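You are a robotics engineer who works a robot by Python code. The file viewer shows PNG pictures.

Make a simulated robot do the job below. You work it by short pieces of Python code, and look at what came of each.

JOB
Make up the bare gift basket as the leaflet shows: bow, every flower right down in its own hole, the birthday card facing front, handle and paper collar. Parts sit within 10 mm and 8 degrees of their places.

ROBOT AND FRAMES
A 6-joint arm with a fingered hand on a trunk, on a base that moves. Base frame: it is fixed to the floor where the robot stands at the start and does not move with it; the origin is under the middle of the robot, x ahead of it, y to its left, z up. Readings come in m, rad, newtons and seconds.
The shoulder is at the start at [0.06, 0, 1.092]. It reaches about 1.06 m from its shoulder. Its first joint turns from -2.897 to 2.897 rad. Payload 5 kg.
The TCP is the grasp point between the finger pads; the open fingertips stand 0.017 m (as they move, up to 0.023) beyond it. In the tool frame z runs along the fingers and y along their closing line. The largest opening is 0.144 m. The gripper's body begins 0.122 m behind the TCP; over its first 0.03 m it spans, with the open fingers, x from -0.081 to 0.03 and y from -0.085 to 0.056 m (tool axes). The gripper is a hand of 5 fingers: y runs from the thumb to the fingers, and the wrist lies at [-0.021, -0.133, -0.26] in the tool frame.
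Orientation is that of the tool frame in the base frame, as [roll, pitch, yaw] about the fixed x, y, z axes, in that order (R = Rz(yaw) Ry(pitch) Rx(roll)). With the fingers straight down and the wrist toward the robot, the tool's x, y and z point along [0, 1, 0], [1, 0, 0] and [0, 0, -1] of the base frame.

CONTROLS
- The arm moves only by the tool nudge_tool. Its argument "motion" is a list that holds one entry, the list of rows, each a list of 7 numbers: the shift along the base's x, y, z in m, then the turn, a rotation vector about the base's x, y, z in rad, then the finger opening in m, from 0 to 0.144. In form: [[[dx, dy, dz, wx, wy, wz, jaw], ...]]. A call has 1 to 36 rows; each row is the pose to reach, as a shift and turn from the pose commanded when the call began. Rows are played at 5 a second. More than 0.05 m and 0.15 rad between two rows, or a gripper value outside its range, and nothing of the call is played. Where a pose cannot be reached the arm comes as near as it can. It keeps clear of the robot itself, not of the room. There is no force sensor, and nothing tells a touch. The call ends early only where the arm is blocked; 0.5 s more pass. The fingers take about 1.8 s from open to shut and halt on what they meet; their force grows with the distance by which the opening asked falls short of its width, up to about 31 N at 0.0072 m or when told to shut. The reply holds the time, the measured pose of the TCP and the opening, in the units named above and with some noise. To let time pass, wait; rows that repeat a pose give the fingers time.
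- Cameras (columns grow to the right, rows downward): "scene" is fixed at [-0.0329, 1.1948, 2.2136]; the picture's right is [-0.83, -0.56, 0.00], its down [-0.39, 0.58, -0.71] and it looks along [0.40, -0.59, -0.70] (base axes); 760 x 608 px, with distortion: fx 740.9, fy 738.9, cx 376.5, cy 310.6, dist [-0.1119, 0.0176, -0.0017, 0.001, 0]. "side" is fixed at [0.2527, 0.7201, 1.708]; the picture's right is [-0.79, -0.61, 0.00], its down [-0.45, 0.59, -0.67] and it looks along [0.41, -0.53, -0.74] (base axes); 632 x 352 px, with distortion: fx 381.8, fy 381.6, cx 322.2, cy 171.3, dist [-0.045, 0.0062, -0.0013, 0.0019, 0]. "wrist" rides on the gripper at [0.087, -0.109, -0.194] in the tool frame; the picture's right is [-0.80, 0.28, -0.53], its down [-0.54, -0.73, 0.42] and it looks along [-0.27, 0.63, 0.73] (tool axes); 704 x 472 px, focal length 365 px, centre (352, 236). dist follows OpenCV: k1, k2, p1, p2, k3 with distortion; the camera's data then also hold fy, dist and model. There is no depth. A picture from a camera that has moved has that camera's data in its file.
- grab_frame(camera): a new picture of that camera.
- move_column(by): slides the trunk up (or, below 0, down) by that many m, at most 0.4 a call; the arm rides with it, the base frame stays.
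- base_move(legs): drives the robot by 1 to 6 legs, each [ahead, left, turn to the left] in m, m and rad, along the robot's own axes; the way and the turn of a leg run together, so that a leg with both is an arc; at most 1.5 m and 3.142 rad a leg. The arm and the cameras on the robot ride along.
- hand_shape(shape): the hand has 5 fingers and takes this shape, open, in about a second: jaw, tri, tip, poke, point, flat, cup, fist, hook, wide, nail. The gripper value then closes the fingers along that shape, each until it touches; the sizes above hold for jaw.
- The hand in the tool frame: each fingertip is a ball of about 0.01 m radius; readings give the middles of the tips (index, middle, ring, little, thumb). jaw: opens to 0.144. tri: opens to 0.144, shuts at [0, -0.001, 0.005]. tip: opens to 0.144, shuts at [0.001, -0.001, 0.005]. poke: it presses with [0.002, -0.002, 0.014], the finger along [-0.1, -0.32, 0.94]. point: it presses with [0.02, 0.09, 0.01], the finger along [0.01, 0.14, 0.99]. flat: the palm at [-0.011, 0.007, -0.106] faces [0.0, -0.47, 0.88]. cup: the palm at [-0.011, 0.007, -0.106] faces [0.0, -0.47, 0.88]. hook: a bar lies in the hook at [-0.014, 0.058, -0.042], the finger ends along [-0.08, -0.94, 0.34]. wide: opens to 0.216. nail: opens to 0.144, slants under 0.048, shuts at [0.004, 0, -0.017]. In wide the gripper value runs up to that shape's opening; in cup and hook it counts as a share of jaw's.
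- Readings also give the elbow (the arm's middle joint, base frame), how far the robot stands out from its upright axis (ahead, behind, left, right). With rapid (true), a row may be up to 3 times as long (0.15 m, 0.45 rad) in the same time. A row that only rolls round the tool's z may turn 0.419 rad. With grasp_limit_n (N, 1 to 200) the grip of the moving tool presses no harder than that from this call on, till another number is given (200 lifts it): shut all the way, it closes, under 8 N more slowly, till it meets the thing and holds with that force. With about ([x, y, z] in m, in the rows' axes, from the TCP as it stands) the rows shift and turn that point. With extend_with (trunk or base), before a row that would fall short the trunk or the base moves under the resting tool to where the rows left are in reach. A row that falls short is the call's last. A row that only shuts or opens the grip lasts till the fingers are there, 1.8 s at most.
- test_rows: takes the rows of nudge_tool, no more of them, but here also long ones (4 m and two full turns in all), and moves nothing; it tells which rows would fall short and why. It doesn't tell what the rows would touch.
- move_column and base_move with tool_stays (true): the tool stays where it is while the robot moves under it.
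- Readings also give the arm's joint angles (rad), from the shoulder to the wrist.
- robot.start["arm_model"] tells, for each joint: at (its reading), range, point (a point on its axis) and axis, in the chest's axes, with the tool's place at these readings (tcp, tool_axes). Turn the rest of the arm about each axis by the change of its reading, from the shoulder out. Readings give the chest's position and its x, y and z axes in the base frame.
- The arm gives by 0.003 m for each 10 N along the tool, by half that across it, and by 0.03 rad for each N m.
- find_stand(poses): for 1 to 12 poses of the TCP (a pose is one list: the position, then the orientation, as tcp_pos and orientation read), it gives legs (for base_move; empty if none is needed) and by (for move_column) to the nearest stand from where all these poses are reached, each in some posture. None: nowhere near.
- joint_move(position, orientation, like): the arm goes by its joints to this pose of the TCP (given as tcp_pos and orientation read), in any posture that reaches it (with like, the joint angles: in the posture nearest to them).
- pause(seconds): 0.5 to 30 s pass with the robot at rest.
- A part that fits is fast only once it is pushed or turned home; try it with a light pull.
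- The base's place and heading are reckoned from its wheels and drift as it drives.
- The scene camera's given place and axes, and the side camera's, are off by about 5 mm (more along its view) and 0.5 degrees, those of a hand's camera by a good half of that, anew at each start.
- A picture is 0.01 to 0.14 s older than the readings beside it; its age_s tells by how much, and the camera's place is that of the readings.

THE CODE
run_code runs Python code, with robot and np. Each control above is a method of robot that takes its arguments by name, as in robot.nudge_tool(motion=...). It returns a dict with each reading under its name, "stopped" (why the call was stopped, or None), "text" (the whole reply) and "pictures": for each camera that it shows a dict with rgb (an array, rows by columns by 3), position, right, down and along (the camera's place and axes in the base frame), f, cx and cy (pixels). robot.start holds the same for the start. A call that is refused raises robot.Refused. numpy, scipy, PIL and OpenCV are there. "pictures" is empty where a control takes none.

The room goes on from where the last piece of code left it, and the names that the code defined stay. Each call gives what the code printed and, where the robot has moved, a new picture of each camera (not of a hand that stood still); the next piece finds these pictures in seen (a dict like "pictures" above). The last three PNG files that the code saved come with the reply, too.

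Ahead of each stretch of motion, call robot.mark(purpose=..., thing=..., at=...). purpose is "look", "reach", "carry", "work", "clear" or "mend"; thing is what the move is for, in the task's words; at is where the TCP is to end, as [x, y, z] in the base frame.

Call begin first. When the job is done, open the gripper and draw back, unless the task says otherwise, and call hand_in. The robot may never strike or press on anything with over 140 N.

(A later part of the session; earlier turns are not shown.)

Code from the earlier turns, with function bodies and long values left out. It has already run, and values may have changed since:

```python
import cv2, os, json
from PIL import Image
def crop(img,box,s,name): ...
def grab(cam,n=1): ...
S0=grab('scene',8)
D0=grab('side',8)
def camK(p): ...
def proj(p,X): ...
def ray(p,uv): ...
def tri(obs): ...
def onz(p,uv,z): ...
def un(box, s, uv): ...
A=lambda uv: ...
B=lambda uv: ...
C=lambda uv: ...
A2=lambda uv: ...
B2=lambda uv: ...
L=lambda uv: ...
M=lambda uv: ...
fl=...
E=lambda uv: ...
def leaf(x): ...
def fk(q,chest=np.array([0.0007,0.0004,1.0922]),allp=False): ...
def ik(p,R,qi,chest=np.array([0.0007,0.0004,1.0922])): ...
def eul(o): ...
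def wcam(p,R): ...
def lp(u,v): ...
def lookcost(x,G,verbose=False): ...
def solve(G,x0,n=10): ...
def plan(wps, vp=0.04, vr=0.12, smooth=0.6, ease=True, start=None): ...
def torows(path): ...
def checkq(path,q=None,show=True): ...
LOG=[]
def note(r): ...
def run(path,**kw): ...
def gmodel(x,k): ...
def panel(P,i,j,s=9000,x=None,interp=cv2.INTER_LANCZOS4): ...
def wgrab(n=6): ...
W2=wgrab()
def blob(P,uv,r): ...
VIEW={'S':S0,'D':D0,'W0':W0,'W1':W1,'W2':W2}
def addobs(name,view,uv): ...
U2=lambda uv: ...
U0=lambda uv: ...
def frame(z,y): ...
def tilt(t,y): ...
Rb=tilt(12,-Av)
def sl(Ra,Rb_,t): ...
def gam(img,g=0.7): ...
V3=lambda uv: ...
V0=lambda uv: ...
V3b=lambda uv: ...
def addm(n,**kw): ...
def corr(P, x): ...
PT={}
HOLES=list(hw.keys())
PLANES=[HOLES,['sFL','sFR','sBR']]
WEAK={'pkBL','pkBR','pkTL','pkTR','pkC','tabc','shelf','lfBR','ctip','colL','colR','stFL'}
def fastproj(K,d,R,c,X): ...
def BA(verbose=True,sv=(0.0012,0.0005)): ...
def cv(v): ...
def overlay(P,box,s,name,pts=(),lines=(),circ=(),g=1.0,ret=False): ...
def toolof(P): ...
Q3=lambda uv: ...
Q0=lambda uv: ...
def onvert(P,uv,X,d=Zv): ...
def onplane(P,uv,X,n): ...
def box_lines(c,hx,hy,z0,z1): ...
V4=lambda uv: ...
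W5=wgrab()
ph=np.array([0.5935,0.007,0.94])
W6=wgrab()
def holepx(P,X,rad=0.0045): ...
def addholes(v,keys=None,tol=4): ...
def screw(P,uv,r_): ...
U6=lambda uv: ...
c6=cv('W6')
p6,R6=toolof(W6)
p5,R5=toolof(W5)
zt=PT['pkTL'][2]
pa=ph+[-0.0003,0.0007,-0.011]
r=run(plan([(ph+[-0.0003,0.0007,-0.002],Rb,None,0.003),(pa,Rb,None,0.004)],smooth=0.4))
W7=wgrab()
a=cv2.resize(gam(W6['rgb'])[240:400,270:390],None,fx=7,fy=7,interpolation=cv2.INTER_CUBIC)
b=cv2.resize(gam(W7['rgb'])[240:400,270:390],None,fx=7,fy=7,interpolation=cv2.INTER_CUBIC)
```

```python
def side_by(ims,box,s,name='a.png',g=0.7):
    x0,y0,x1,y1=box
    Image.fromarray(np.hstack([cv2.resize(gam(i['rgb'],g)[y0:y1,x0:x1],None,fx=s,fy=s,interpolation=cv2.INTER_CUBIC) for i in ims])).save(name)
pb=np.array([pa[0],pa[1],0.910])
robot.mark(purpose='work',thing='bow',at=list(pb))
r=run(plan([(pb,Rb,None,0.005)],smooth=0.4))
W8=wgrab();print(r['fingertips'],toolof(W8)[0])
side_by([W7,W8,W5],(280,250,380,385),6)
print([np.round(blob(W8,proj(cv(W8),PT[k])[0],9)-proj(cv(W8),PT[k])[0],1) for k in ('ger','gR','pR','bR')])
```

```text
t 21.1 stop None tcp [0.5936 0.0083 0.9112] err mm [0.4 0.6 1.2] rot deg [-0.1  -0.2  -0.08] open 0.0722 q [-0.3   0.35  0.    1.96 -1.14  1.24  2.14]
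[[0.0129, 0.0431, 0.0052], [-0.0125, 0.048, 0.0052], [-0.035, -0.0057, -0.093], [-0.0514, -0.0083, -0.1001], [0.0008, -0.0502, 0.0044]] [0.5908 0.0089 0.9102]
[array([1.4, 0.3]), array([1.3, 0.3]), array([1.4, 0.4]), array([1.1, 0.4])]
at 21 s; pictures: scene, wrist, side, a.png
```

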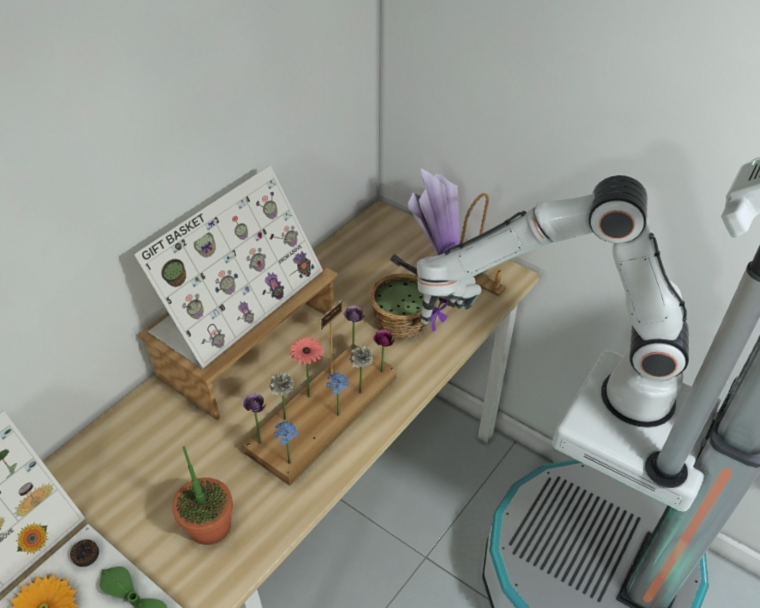

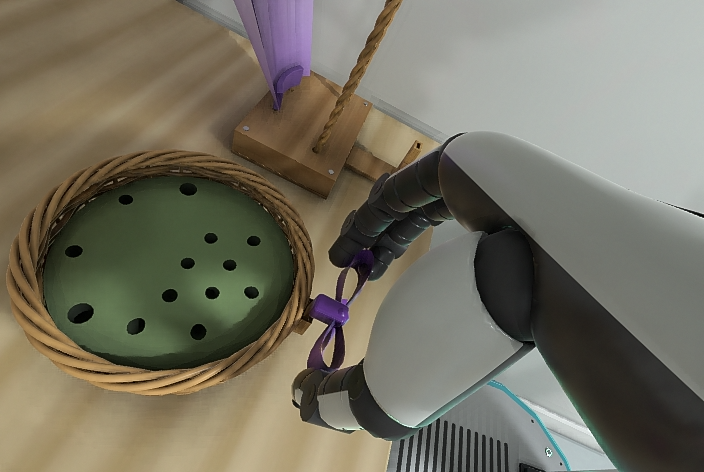

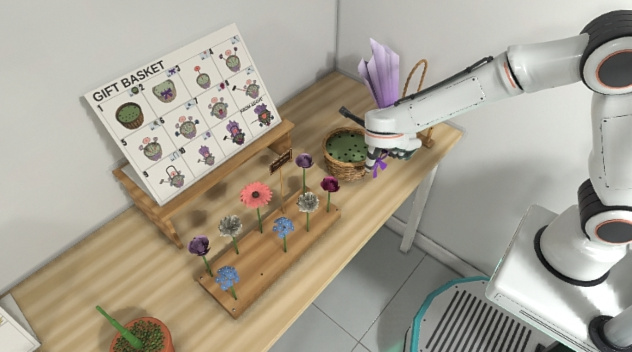

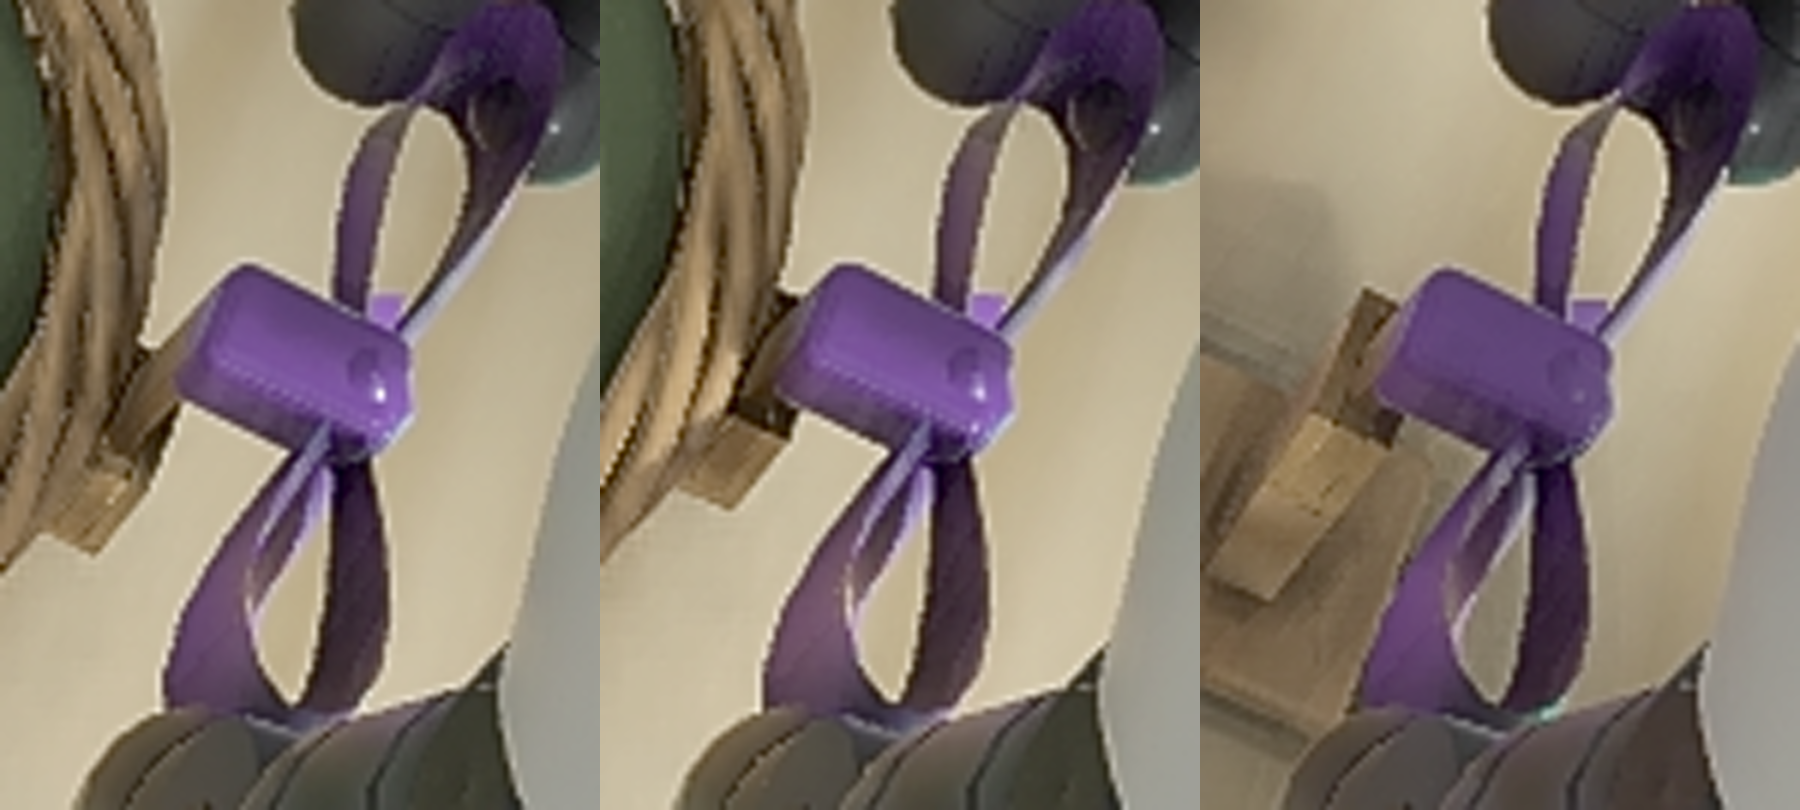

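```python
S8=grab('scene',6);D8=grab('side',6)
def shift(a,b,box):
    x0,y0,x1,y1=box;ga=cv2.cvtColor(a['rgb'],cv2.COLOR_RGB2GRAY).astype(np.float32);gb=cv2.cvtColor(b['rgb'],cv2.COLOR_RGB2GRAY).astype(np.float32)
    M=np.array([[1,0,x0],[0,1,y0]],np.float32)
    cc,M=cv2.findTransformECC(ga[y0:y1,x0:x1],gb,M,cv2.MOTION_TRANSLATION,(3,100,1e-6),None,1);return np.round([M[0,2]-x0,M[1,2]-y0],2),round(cc,3)
print('rim',shift(S0,S8,(366,275,400,310)),'base',shift(S0,S8,(394,318,420,340)),'side',shift(D0,D8,(318,130,350,160)),shift(D0,D8,(340,165,362,185)))
for w in (W7,W8):
    print([np.round(screw(w,proj(cv(w),PT[n])[0],4)-proj(cv(w),PT[n])[0],1) for n in('sFL',)],[np.round(blob(w,proj(cv(w),PT[k])[0],12 if k[0]=='h' else 10)-proj(cv(w),PT[k])[0],1) for k in ('ger','gR','cL','cR','hL','hR')])
side_by([S0,S8],(360,265,450,345),9)
```

```text
Traceback (most recent call last):
  File "code30", line 7, in <module>
    print('rim',shift(S0,S8,(366,275,400,310)),'base',shift(S0,S8,(394,318,420,340)),'side',shift(D0,D8,(318,130,350,160)),shift(D0,D8,(340,165,362,185)))
                                                                                            ~~~~~^^^^^^^^^^^^^^^^^^^^^^^^^
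  File "code30", line 6, in shift
    cc,M=cv2.findTransformECC(ga[y0:y1,x0:x1],gb,M,cv2.MOTION_TRANSLATION,(3,100,1e-6),None,1);return np.round([M[0,2]-x0,M[1,2]-y0],2),round(cc,3)
         ~~~~~~~~~~~~~~~~~~~~^^^^^^^^^^^^^^^^^^^^^^^^^^^^^^^^^^^^^^^^^^^^^^^^^^^^^^^^^^^^^^^^^
cv2.error: OpenCV(4.12.0) /io/opencv/modules/video/src/ecc.cpp:589: error: (-7:Iterations do not converge) The algorithm stopped before its convergence. The correlation is going to be minimized. Images may be uncorrelated or non-overlapped in function 'findTransformECC'
at 21 s; pictures: none, as the robot has not moved
```

```python
def shift(a,b,box,m=6):
    x0,y0,x1,y1=box;up=lambda im:cv2.resize(im,None,fx=8,fy=8,interpolation=cv2.INTER_CUBIC)
    r=cv2.matchTemplate(up(b['rgb'][y0-m:y1+m,x0-m:x1+m]),up(a['rgb'][y0:y1,x0:x1]),cv2.TM_CCOEFF_NORMED);_,mx,_,loc=cv2.minMaxLoc(r);return np.array(loc)/8-m,round(mx,2)
print('rim',shift(S0,S8,(366,275,400,310)),'base',shift(S0,S8,(394,318,420,340)),'side',shift(D0,D8,(318,130,350,160)),shift(D0,D8,(340,165,362,185)))
for w in (W7,W8):
    print([np.round(screw(w,proj(cv(w),PT[n])[0],4)-proj(cv(w),PT[n])[0],1) for n in('sFL',)],[np.round(blob(w,proj(cv(w),PT[k])[0],12 if k[0]=='h' else 10)-proj(cv(w),PT[k])[0],1) for k in ('ger','gR','cL','cR','hL','hR')])
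side_by([S0,S8],(360,265,450,345),9)
```

```text
rim (array([-0.125, -0.125]), 0.61) base (array([-6.  ,  0.25]), 0.46) side (array([-0.125, -0.125]), 0.59) (array([-6.   , -1.625]), 0.47)
[array([ 0.4, -0.5])] [array([ 0.7, -1.3]), array([ 0.9, -1.2]), array([ 0.3, -1.4]), array([ 0.3, -1.9]), array([ 0.2, -1.2]), array([ 0.6, -2.5])]
[array([0.6, 0.9])] [array([1.4, 0.3]), array([1.3, 0.3]), array([2. , 0.2]), array([1.7, 0.4]), array([1. , 0.1]), array([ 1.5, -1.5])]
at 21 s; pictures: a.png
```

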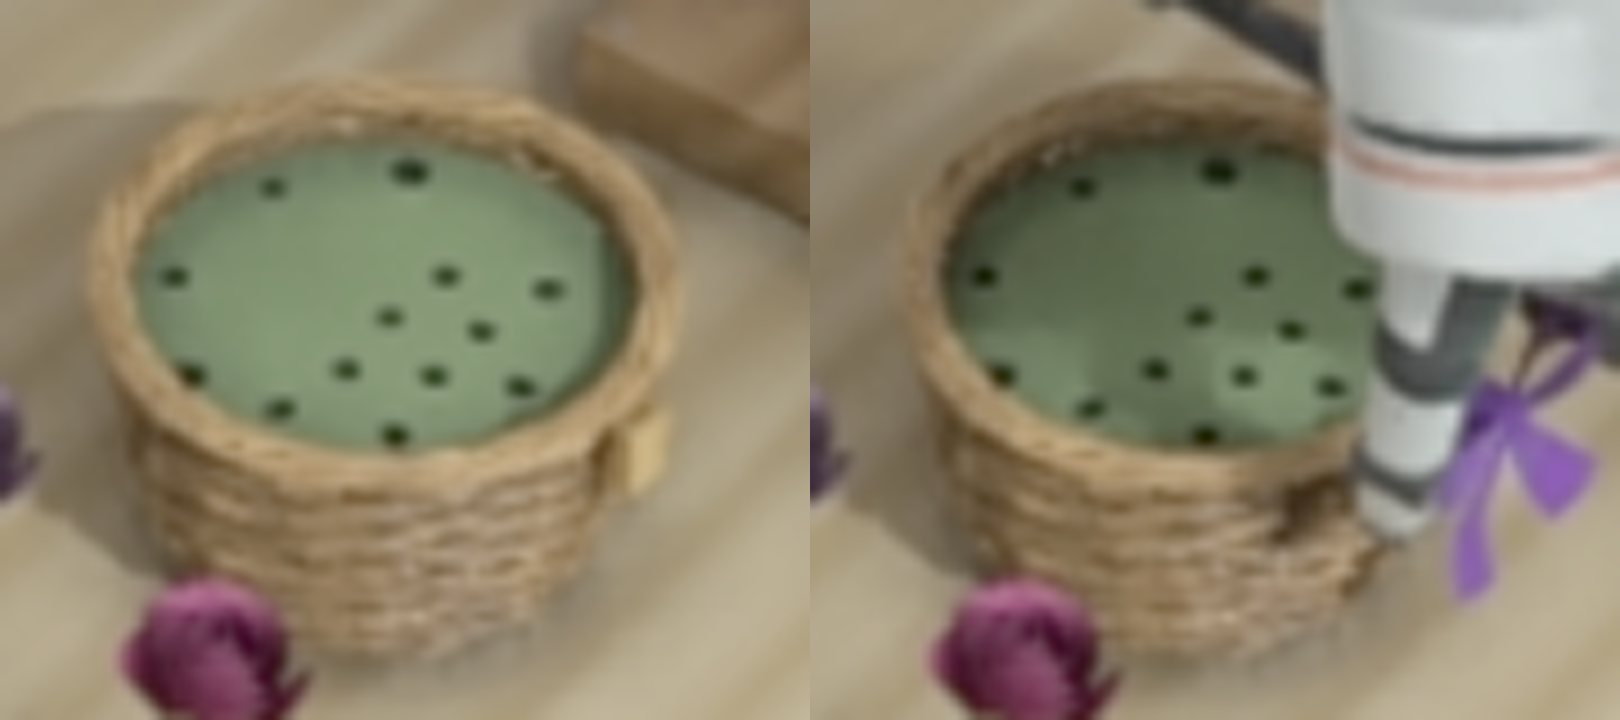

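```python
pc=pb+[0,0,-0.005]
r=run(plan([(pc,Rb,None,0.003)],smooth=0.3))
W9=wgrab();print(r['fingertips'],toolof(W9)[0])
side_by([W8,W9,W5],(280,250,380,385),6)
print(shift(W8,W9,(312,295,350,325)))
for w in (W9,):
    print([np.round(screw(w,proj(cv(w),PT[n])[0],4)-proj(cv(w),PT[n])[0],1) for n in('sFL',)],[np.round(blob(w,proj(cv(w),PT[k])[0],12 if k[0]=='h' else 10)-proj(cv(w),PT[k])[0],1) for k in ('ger','gR','cL','cR','hL','hR')])
```

```text
t 21.8 stop None tcp [0.5938 0.008  0.9101] err mm [0.6 0.3 5.1] rot deg [-0.04 -0.26 -0.06] open 0.0719 q [-0.3   0.35  0.    1.97 -1.14  1.24  2.15]
[[0.0129, 0.0431, 0.0052], [-0.0131, 0.0474, 0.0052], [-0.035, -0.0057, -0.093], [-0.0514, -0.0083, -0.1001], [0.0008, -0.0502, 0.0044]] [0.5918 0.0092 0.9096]
(array([ 0.625, -0.5  ]), 0.97)
[array([-1. ,  0.2])] [array([-0.8, -0.6]), array([-0.7, -0.4]), array([-1.6, -0.8]), array([-1.4, -1.1]), array([-0.9, -0.7]), array([-0.9, -2. ])]
at 22 s; pictures: scene, wrist, side, a.png
```

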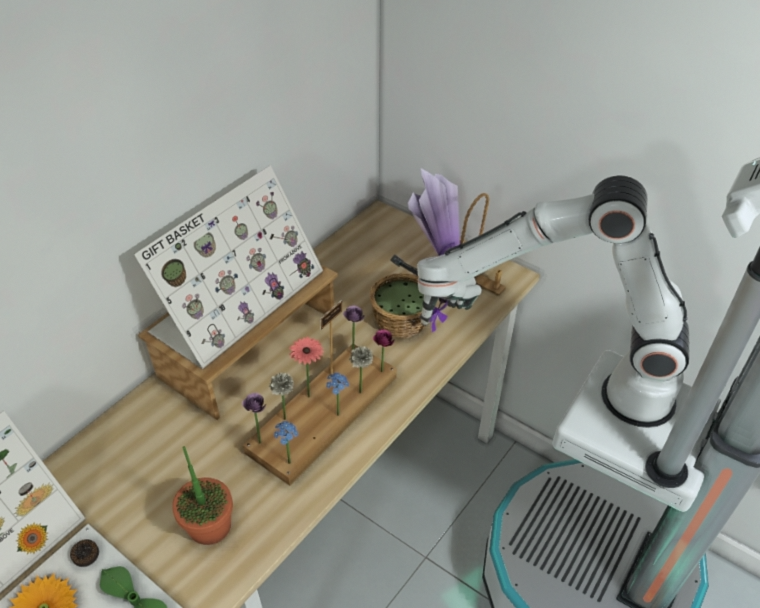

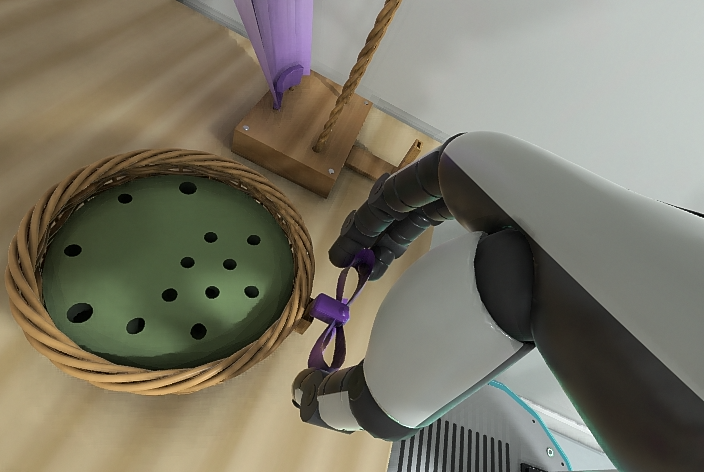

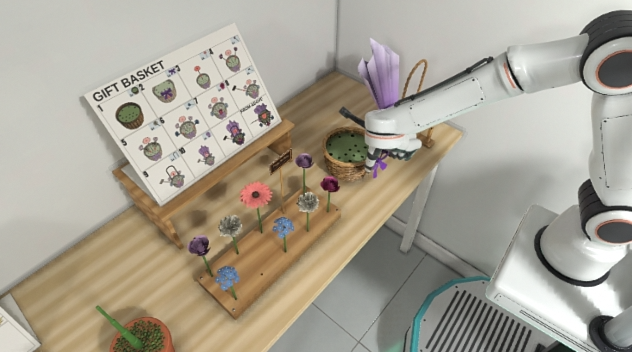

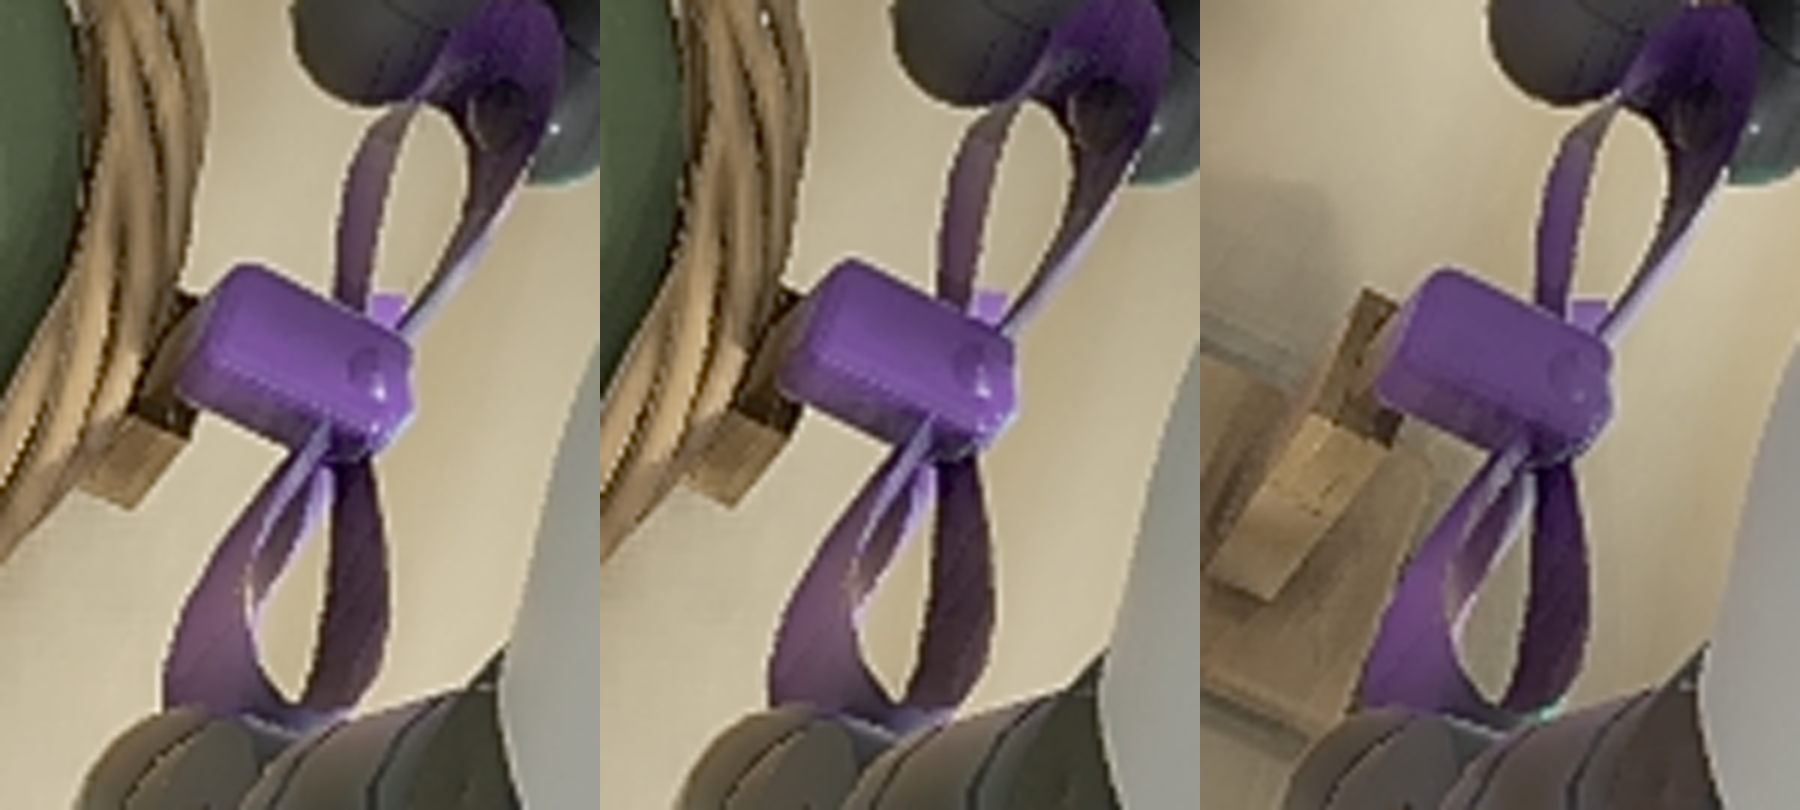

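```python
pd=pb+[0,0,0.0025]
r=run(plan([(pd,Rb,None,0.004)],smooth=0.3))
W10=wgrab();print(r['fingertips'],toolof(W10)[0])
def hb(w,ks=('ger','gR','pR','bR','gL','red')): return np.mean([blob(w,proj(cv(w),PT[k])[0],10) for k in ks],0)
print(hb(W7),hb(W8),hb(W9),hb(W10),shift(W8,W10,(312,295,350,325)))
side_by([W8,W9,W10],(280,250,380,385),6)
```

```text
t 23.4 stop None tcp [0.5931 0.0072 0.9129] err mm [-0.1 -0.5  0.4] rot deg [ 0.09 -0.04 -0.04] open 0.0723 q [-0.3   0.35  0.    1.97 -1.14  1.25  2.14]
[[0.0133, 0.0433, 0.0063], [-0.0131, 0.0474, 0.0052], [-0.035, -0.0057, -0.093], [-0.0514, -0.0083, -0.1001], [0.0006, -0.0488, 0.0033]] [0.5915 0.0084 0.9133]
[221.8158 275.9203] [223.8122 265.1072] [223.806  264.3182] [223.2318 266.5813] (array([0.   , 0.125]), 0.98)
at 23 s; pictures: scene, wrist, side, a.png
```

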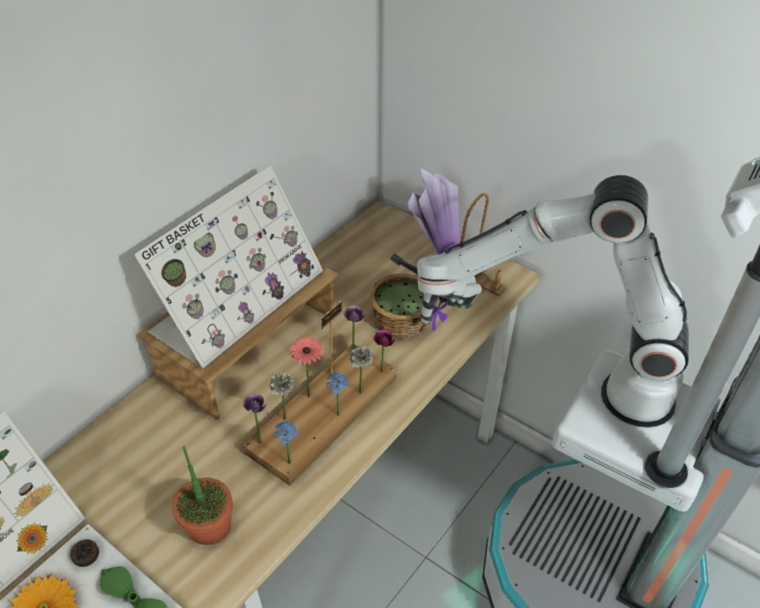

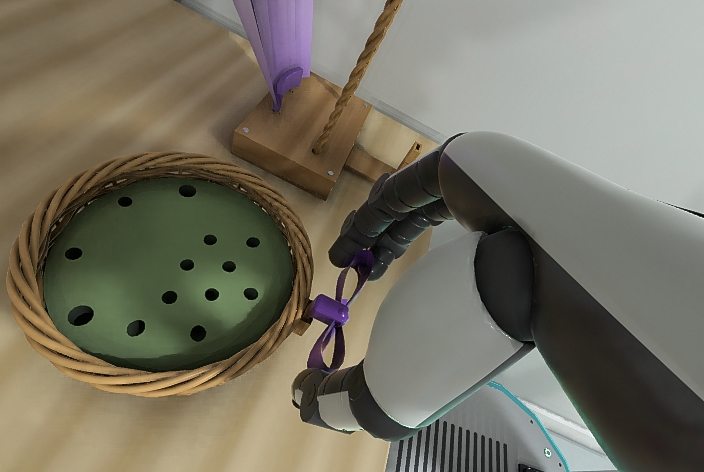

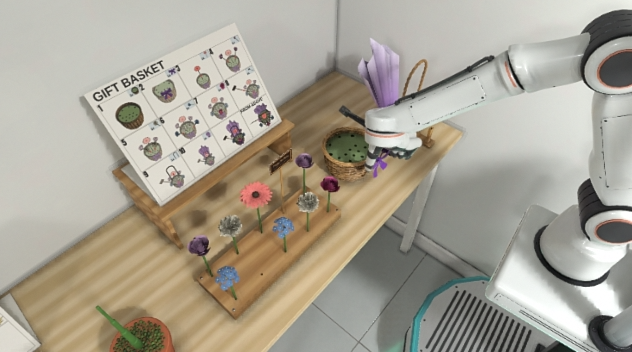

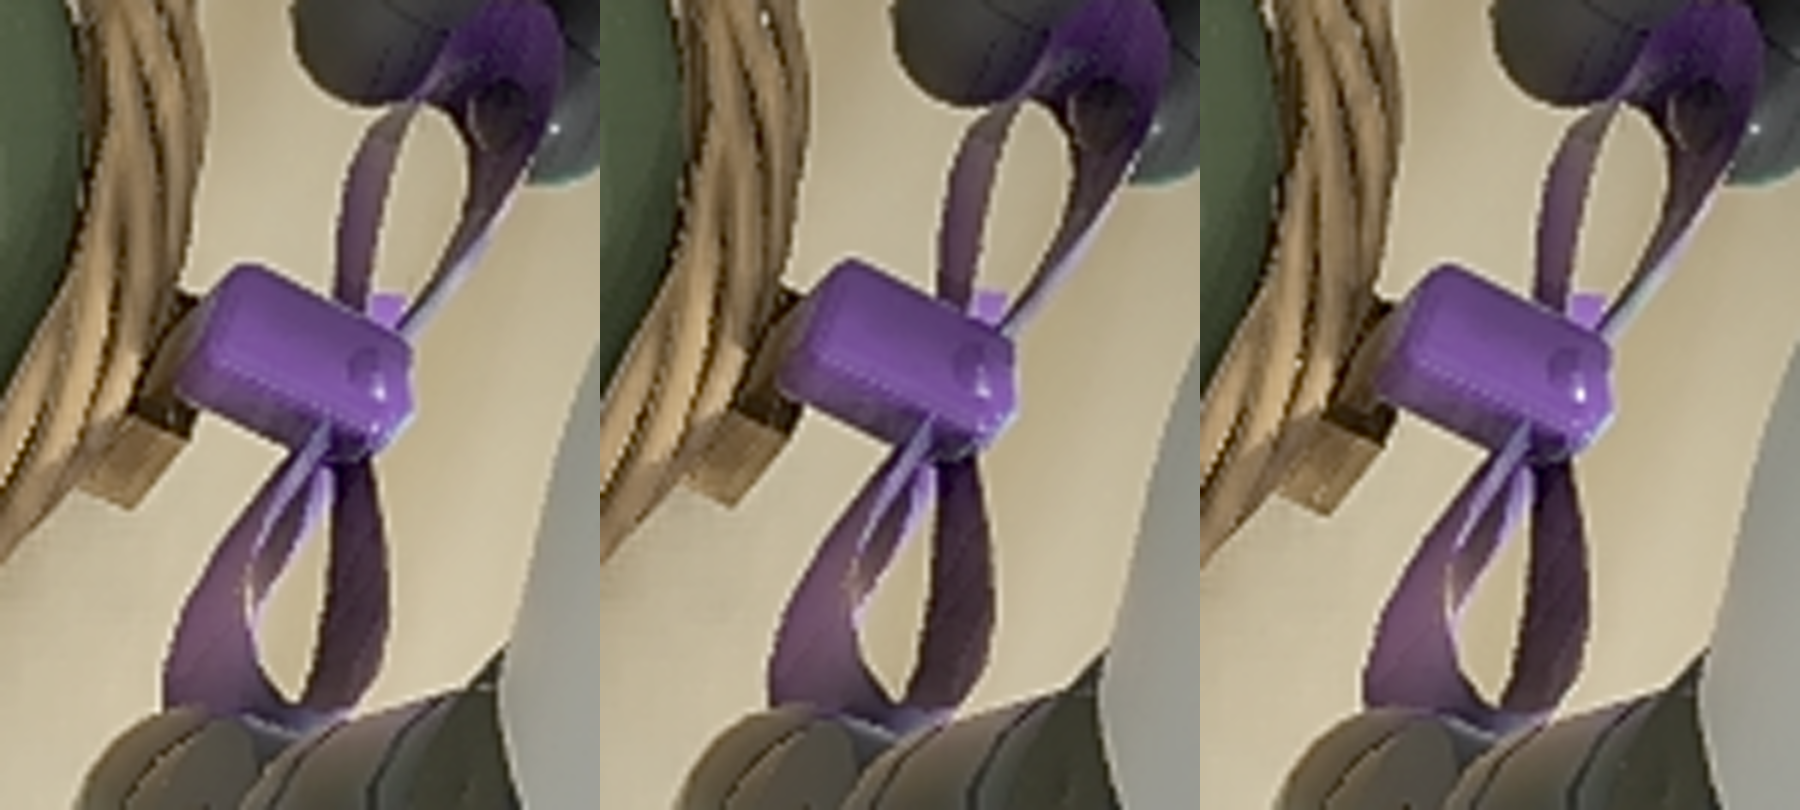

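```python
VIEW['W8']=W8;addholes('W8');addobs('sFL','W8',screw(W8,proj(cv(W8),PT['sFL'])[0],4))
PLANES[1].append('rsBR');WEAK|={'sFR'}
BA(sv=(0.002,0.0008))
cS=cv('S');cD=cv('D');ZR=PT['sFL'][2]-0.001;print(ZR,PT['ger'])
FB={};FH={}
for k,(a,b,c,d) in fl.items():
    s=onz(cS,A2(a),ZR);t=onz(cD,B2(b),ZR);FB[k]=(s+t)/2
    hs_=onvert(cS,A2(c),FB[k]);ht=onvert(cD,B2(d),FB[k]);FH[k]=(hs_+ht)/2
    print(k,s,t,hs_[2].round(4),ht[2].round(4),tri([(cS,A2(c)),(cD,B2(d))])[0])
print('p2',tri([(cv('W0'),E((92,280))),(cv('W2'),(72,128))]),tri([(cS,A2((645,143))),(cD,B2((775,155)))]))
print('empty',onz(cS,A2((446,765)),ZR),onz(cD,B2((521,835)),ZR))
for a,b in [((117,797),(158,859)),((316,938),(352,1050)),((833,419),(972,448))]:print(onz(cS,A2(a),ZR+.001),onz(cD,B2(b),ZR+.001))
crop(W2['rgb'],(0,0,150,150),6,'a.png')
```

```text
hL [1.  0.1]; cL [2.  0.2]; cR [1.7 0.5]; hR [1.4 0.2]; card [ 1.8 -0. ]; pL [1.6 0.1]; ger [1.4 0.3]; pR [1.4 0.4]; bL [1.4 0. ]; gL [1.4 0. ]; gR [1.3 0.3]; bR [1.1 0.4]; red [1.1 0.1]; 
S [ 1.8  5.9  4.3 -1.6 -1.9 -9. ]
D [1.3 0.3 2.6 1.  1.  1.2]
W [ 4.7 -2.1  0.   2.3  0.7  1. ]
sd W [2.1 1.9 1.9 1.5 1.4 2.5] sd pt0 [1.  0.8 3.3]
S 18 rms 0.26 shelf [-0.1 -1. ] []
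D 18 rms 0.18 shelf [-0.5 -0.4] []
W0 28 rms 0.28 shelf [-0.1 -1.3] [-0.3 -1.  -0.3  0.3 -0.1  0.2]
W1 1 rms 0.12 lfBR [-0.1  0.2] [ 0.6  0.3  0.1 -0.1  0.2 -0.2]
W2 21 rms 0.24 shelf [-0.3  1.3] [-0.4  0.   0.3 -0.1 -0.3 -0. ]
W3 7 rms 0.11 sFR [ 0.  -0.3] [ 0.  -0.2  0.   0.1 -0.  -0. ]
W4 2 rms 0.09 sFR [0.1 0.2] [ 0.9 -0.2  0.4  0.1  0.5 -0. ]
W6 17 rms 0.26 sFR [-0.7  1.3] [ 1.2 -0.1 -0.8  0.1 -0.3  0.5]
W8 14 rms 0.10 hL [ 0.4 -0. ] [-1.   0.6  0.3 -0.2 -0.  -0.3]
0.8321410275203264 [0.6977 0.0012 0.8757]
p1 [0.7367 0.5404 0.8321] [0.7359 0.5412 0.8321] 0.9784 0.9759 [0.7317 0.5393 0.9813]
g1 [0.7336 0.4554 0.8321] [0.7307 0.457  0.8321] 0.9629 0.9586 [0.7265 0.4546 0.9654]
ger [0.7268 0.371  0.8321] [0.7263 0.3721 0.8321] 0.9981 0.997 [0.7207 0.37   1.0014]
card [0.7264 0.2791 0.8321] [0.7238 0.286  0.8321] 1.0374 1.0368 [0.7138 0.2827 1.045 ]
b1 [0.6475 0.5447 0.8321] [0.645  0.5463 0.8321] 0.95 0.9432 [0.6382 0.5488 0.9599]
b2 [0.6368 0.3764 0.8321] [0.6373 0.3766 0.8321] 0.9516 0.9468 [0.6253 0.3829 0.9661]
g2 [0.6322 0.2916 0.8321] [0.6312 0.2914 0.8321] 0.9643 0.9618 [0.6228 0.2957 0.9739]
red [0.6271 0.2061 0.8321] [0.627  0.2065 0.8321] 0.955 0.9537 [0.6219 0.208  0.9592]
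p2 (array([0.7148, 0.1976, 0.8353]), [array([-0.7,  0.2]), array([ 1. , -0.4])]) (array([0.7063, 0.2074, 0.9911]), [array([0. , 0.1]), array([-0. , -0.1])])
empty [0.6434 0.4594 0.8321] [0.642  0.4601 0.8321]
[0.7554 0.5589 0.8331] [0.7525 0.5613 0.8331]
[0.6334 0.5664 0.8331] [0.6303 0.5679 0.8331]
[0.612  0.1859 0.8331] [0.6113 0.185  0.8331]
at 23 s; pictures: a.png
```

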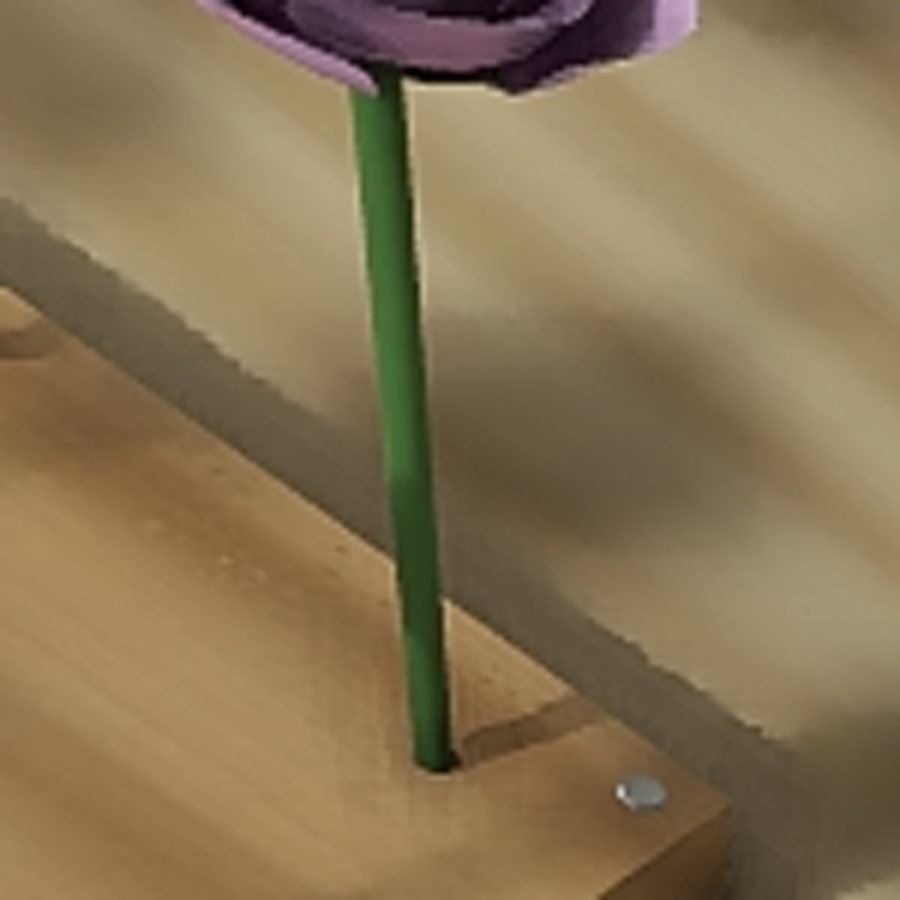

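```python
fs=sorted(os.listdir('pics'));print(len(fs),fs[:12],fs[-6:])
print([(l['clock'],l['shape']) for l in LOG])
```

```text
350 ['000_scene.json', '000_scene.png', '000_side.json', '000_side.png', '000_wrist.json', '000_wrist.png', '001_scene.json', '001_scene.png', '001_side.json', '001_side.png', '001_wrist.json', '001_wrist.png'] ['161_scene.json', '161_scene.png', '161_side.json', '161_side.png', '161_wrist.json', '161_wrist.png']
[(4.2, 'jaw'), (7.4, 'jaw'), (8.3, 'tri'), (12.0, 'tri'), (14.8, 'tri'), (15.5, 'tri'), (18.7, 'tri'), (19.9, 'tri'), (21.1, 'tri'), (21.8, 'tri'), (23.4, 'tri')]
at 23 s; pictures: none, as the robot has not moved
```

```python
print([f for f in fs if f.endswith('scene.png')])
def loadpic(n):
    j=json.load(open('pics/'+n+'.json'));p={k:(np.array(v) if isinstance(v,list) else v) for k,v in j.items()};p['rgb']=np.array(Image.open('pics/'+n+'.png').convert('RGB'));return p
print(json.load(open('pics/001_side.json')))
```

```text
['000_scene.png', '001_scene.png', '002_scene.png', '003_scene.png', '004_scene.png', '005_scene.png', '006_scene.png', '007_scene.png', '008_scene.png', '009_scene.png', '036_scene.png', '076_scene.png', '084_scene.png', '093_scene.png', '101_scene.png', '109_scene.png', '117_scene.png', '125_scene.png', '133_scene.png', '134_scene.png', '135_scene.png', '136_scene.png', '137_scene.png', '138_scene.png', '139_scene.png', '153_scene.png', '161_scene.png']
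{'position': [0.2527, 0.7201, 1.708], 'right': [-0.793, -0.6093, 0.0], 'down': [-0.452, 0.5883, -0.6705], 'along': [0.4085, -0.5317, -0.7419], 'f': 381.8, 'cx': 322.2, 'cy': 171.3, 'fy': 381.6, 'dist': [-0.045, 0.0062, -0.0013, 0.0019, 0], 'model': 'radial', 'age_s': 0.038}
at 23 s; pictures: none, as the robot has not moved
```

```python
def handcaps(o):
    h=o/2+0.010
    return [('index',[0.012,h,0.005],[0.014,0.5*(h+0.043)+0.008,-0.045],0.011),('index2',[0.014,0.5*(h+0.043)+0.008,-0.045],[0.016,0.04,-0.092],0.014),
     ('middle',[-0.013,h,0.006],[-0.013,0.5*(h+0.043)+0.012,-0.045],0.011),('middle2',[-0.013,0.5*(h+0.043)+0.012,-0.045],[-0.01,0.042,-0.092],0.014),
     ('thumb',[0,-h-0.001,0.004],[0.002,-0.5*(h+0.05)-0.005,-0.05],0.0125),('thenar',[0.002,-0.5*(h+0.05)-0.005,-0.06],[0.0,-0.05,-0.12],0.024),
     ('ring',[-0.036,0.04,-0.095],[-0.038,0.025,-0.045],0.013),('ring2',[-0.038,0.025,-0.045],[-0.036,-0.008,-0.05],0.012),('ring3',[-0.036,-0.008,-0.05],[-0.035,-0.01,-0.08],0.011),
     ('little',[-0.062,0.035,-0.1],[-0.062,0.022,-0.055],0.013),('little2',[-0.062,0.022,-0.055],[-0.055,-0.01,-0.06],0.012),
     ('palm1',[0.008,0.025,-0.11],[0.0,-0.07,-0.18],0.026),('palm2',[-0.056,0.02,-0.115],[-0.04,-0.07,-0.18],0.026),
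     ('wrist',[-0.021,-0.07,-0.18],[-0.021,-0.133,-0.26],0.045),('cam',[0.087,-0.109,-0.194],[0.0,-0.11,-0.22],0.02)]
def capsph(o,step=0.012):
    out=[];nm=[]
    for n,a,b,r_ in handcaps(o):
        a=np.array(a);b=np.array(b);k=max(2,int(np.linalg.norm(b-a)/step)+1)
        for t in np.linspace(0,1,k):out.append([*(a+t*(b-a)),r_]);nm.append(n)
    return np.array(out),nm
ims=[]
for n,l,box in [('084_side',LOG[2],(345,50,465,150)),('093_side',LOG[3],(405,50,525,150)),('093_scene',LOG[3],(465,185,585,285))]:
    P=cv(loadpic(n));p=np.array(l['tcp_pos']);R=eul(l['orientation']);S_,nm=capsph(l['opening'],0.03)
    ims.append(np.vstack([overlay(P,box,5,'',g=0.55,ret=True),overlay(P,box,5,'',circ=[(p+R@s[:3],s[3]) for s in S_],g=0.55,ret=True)]))
Image.fromarray(np.hstack(ims)).save('a.png')
```

```text
at 23 s; pictures: a.png
```

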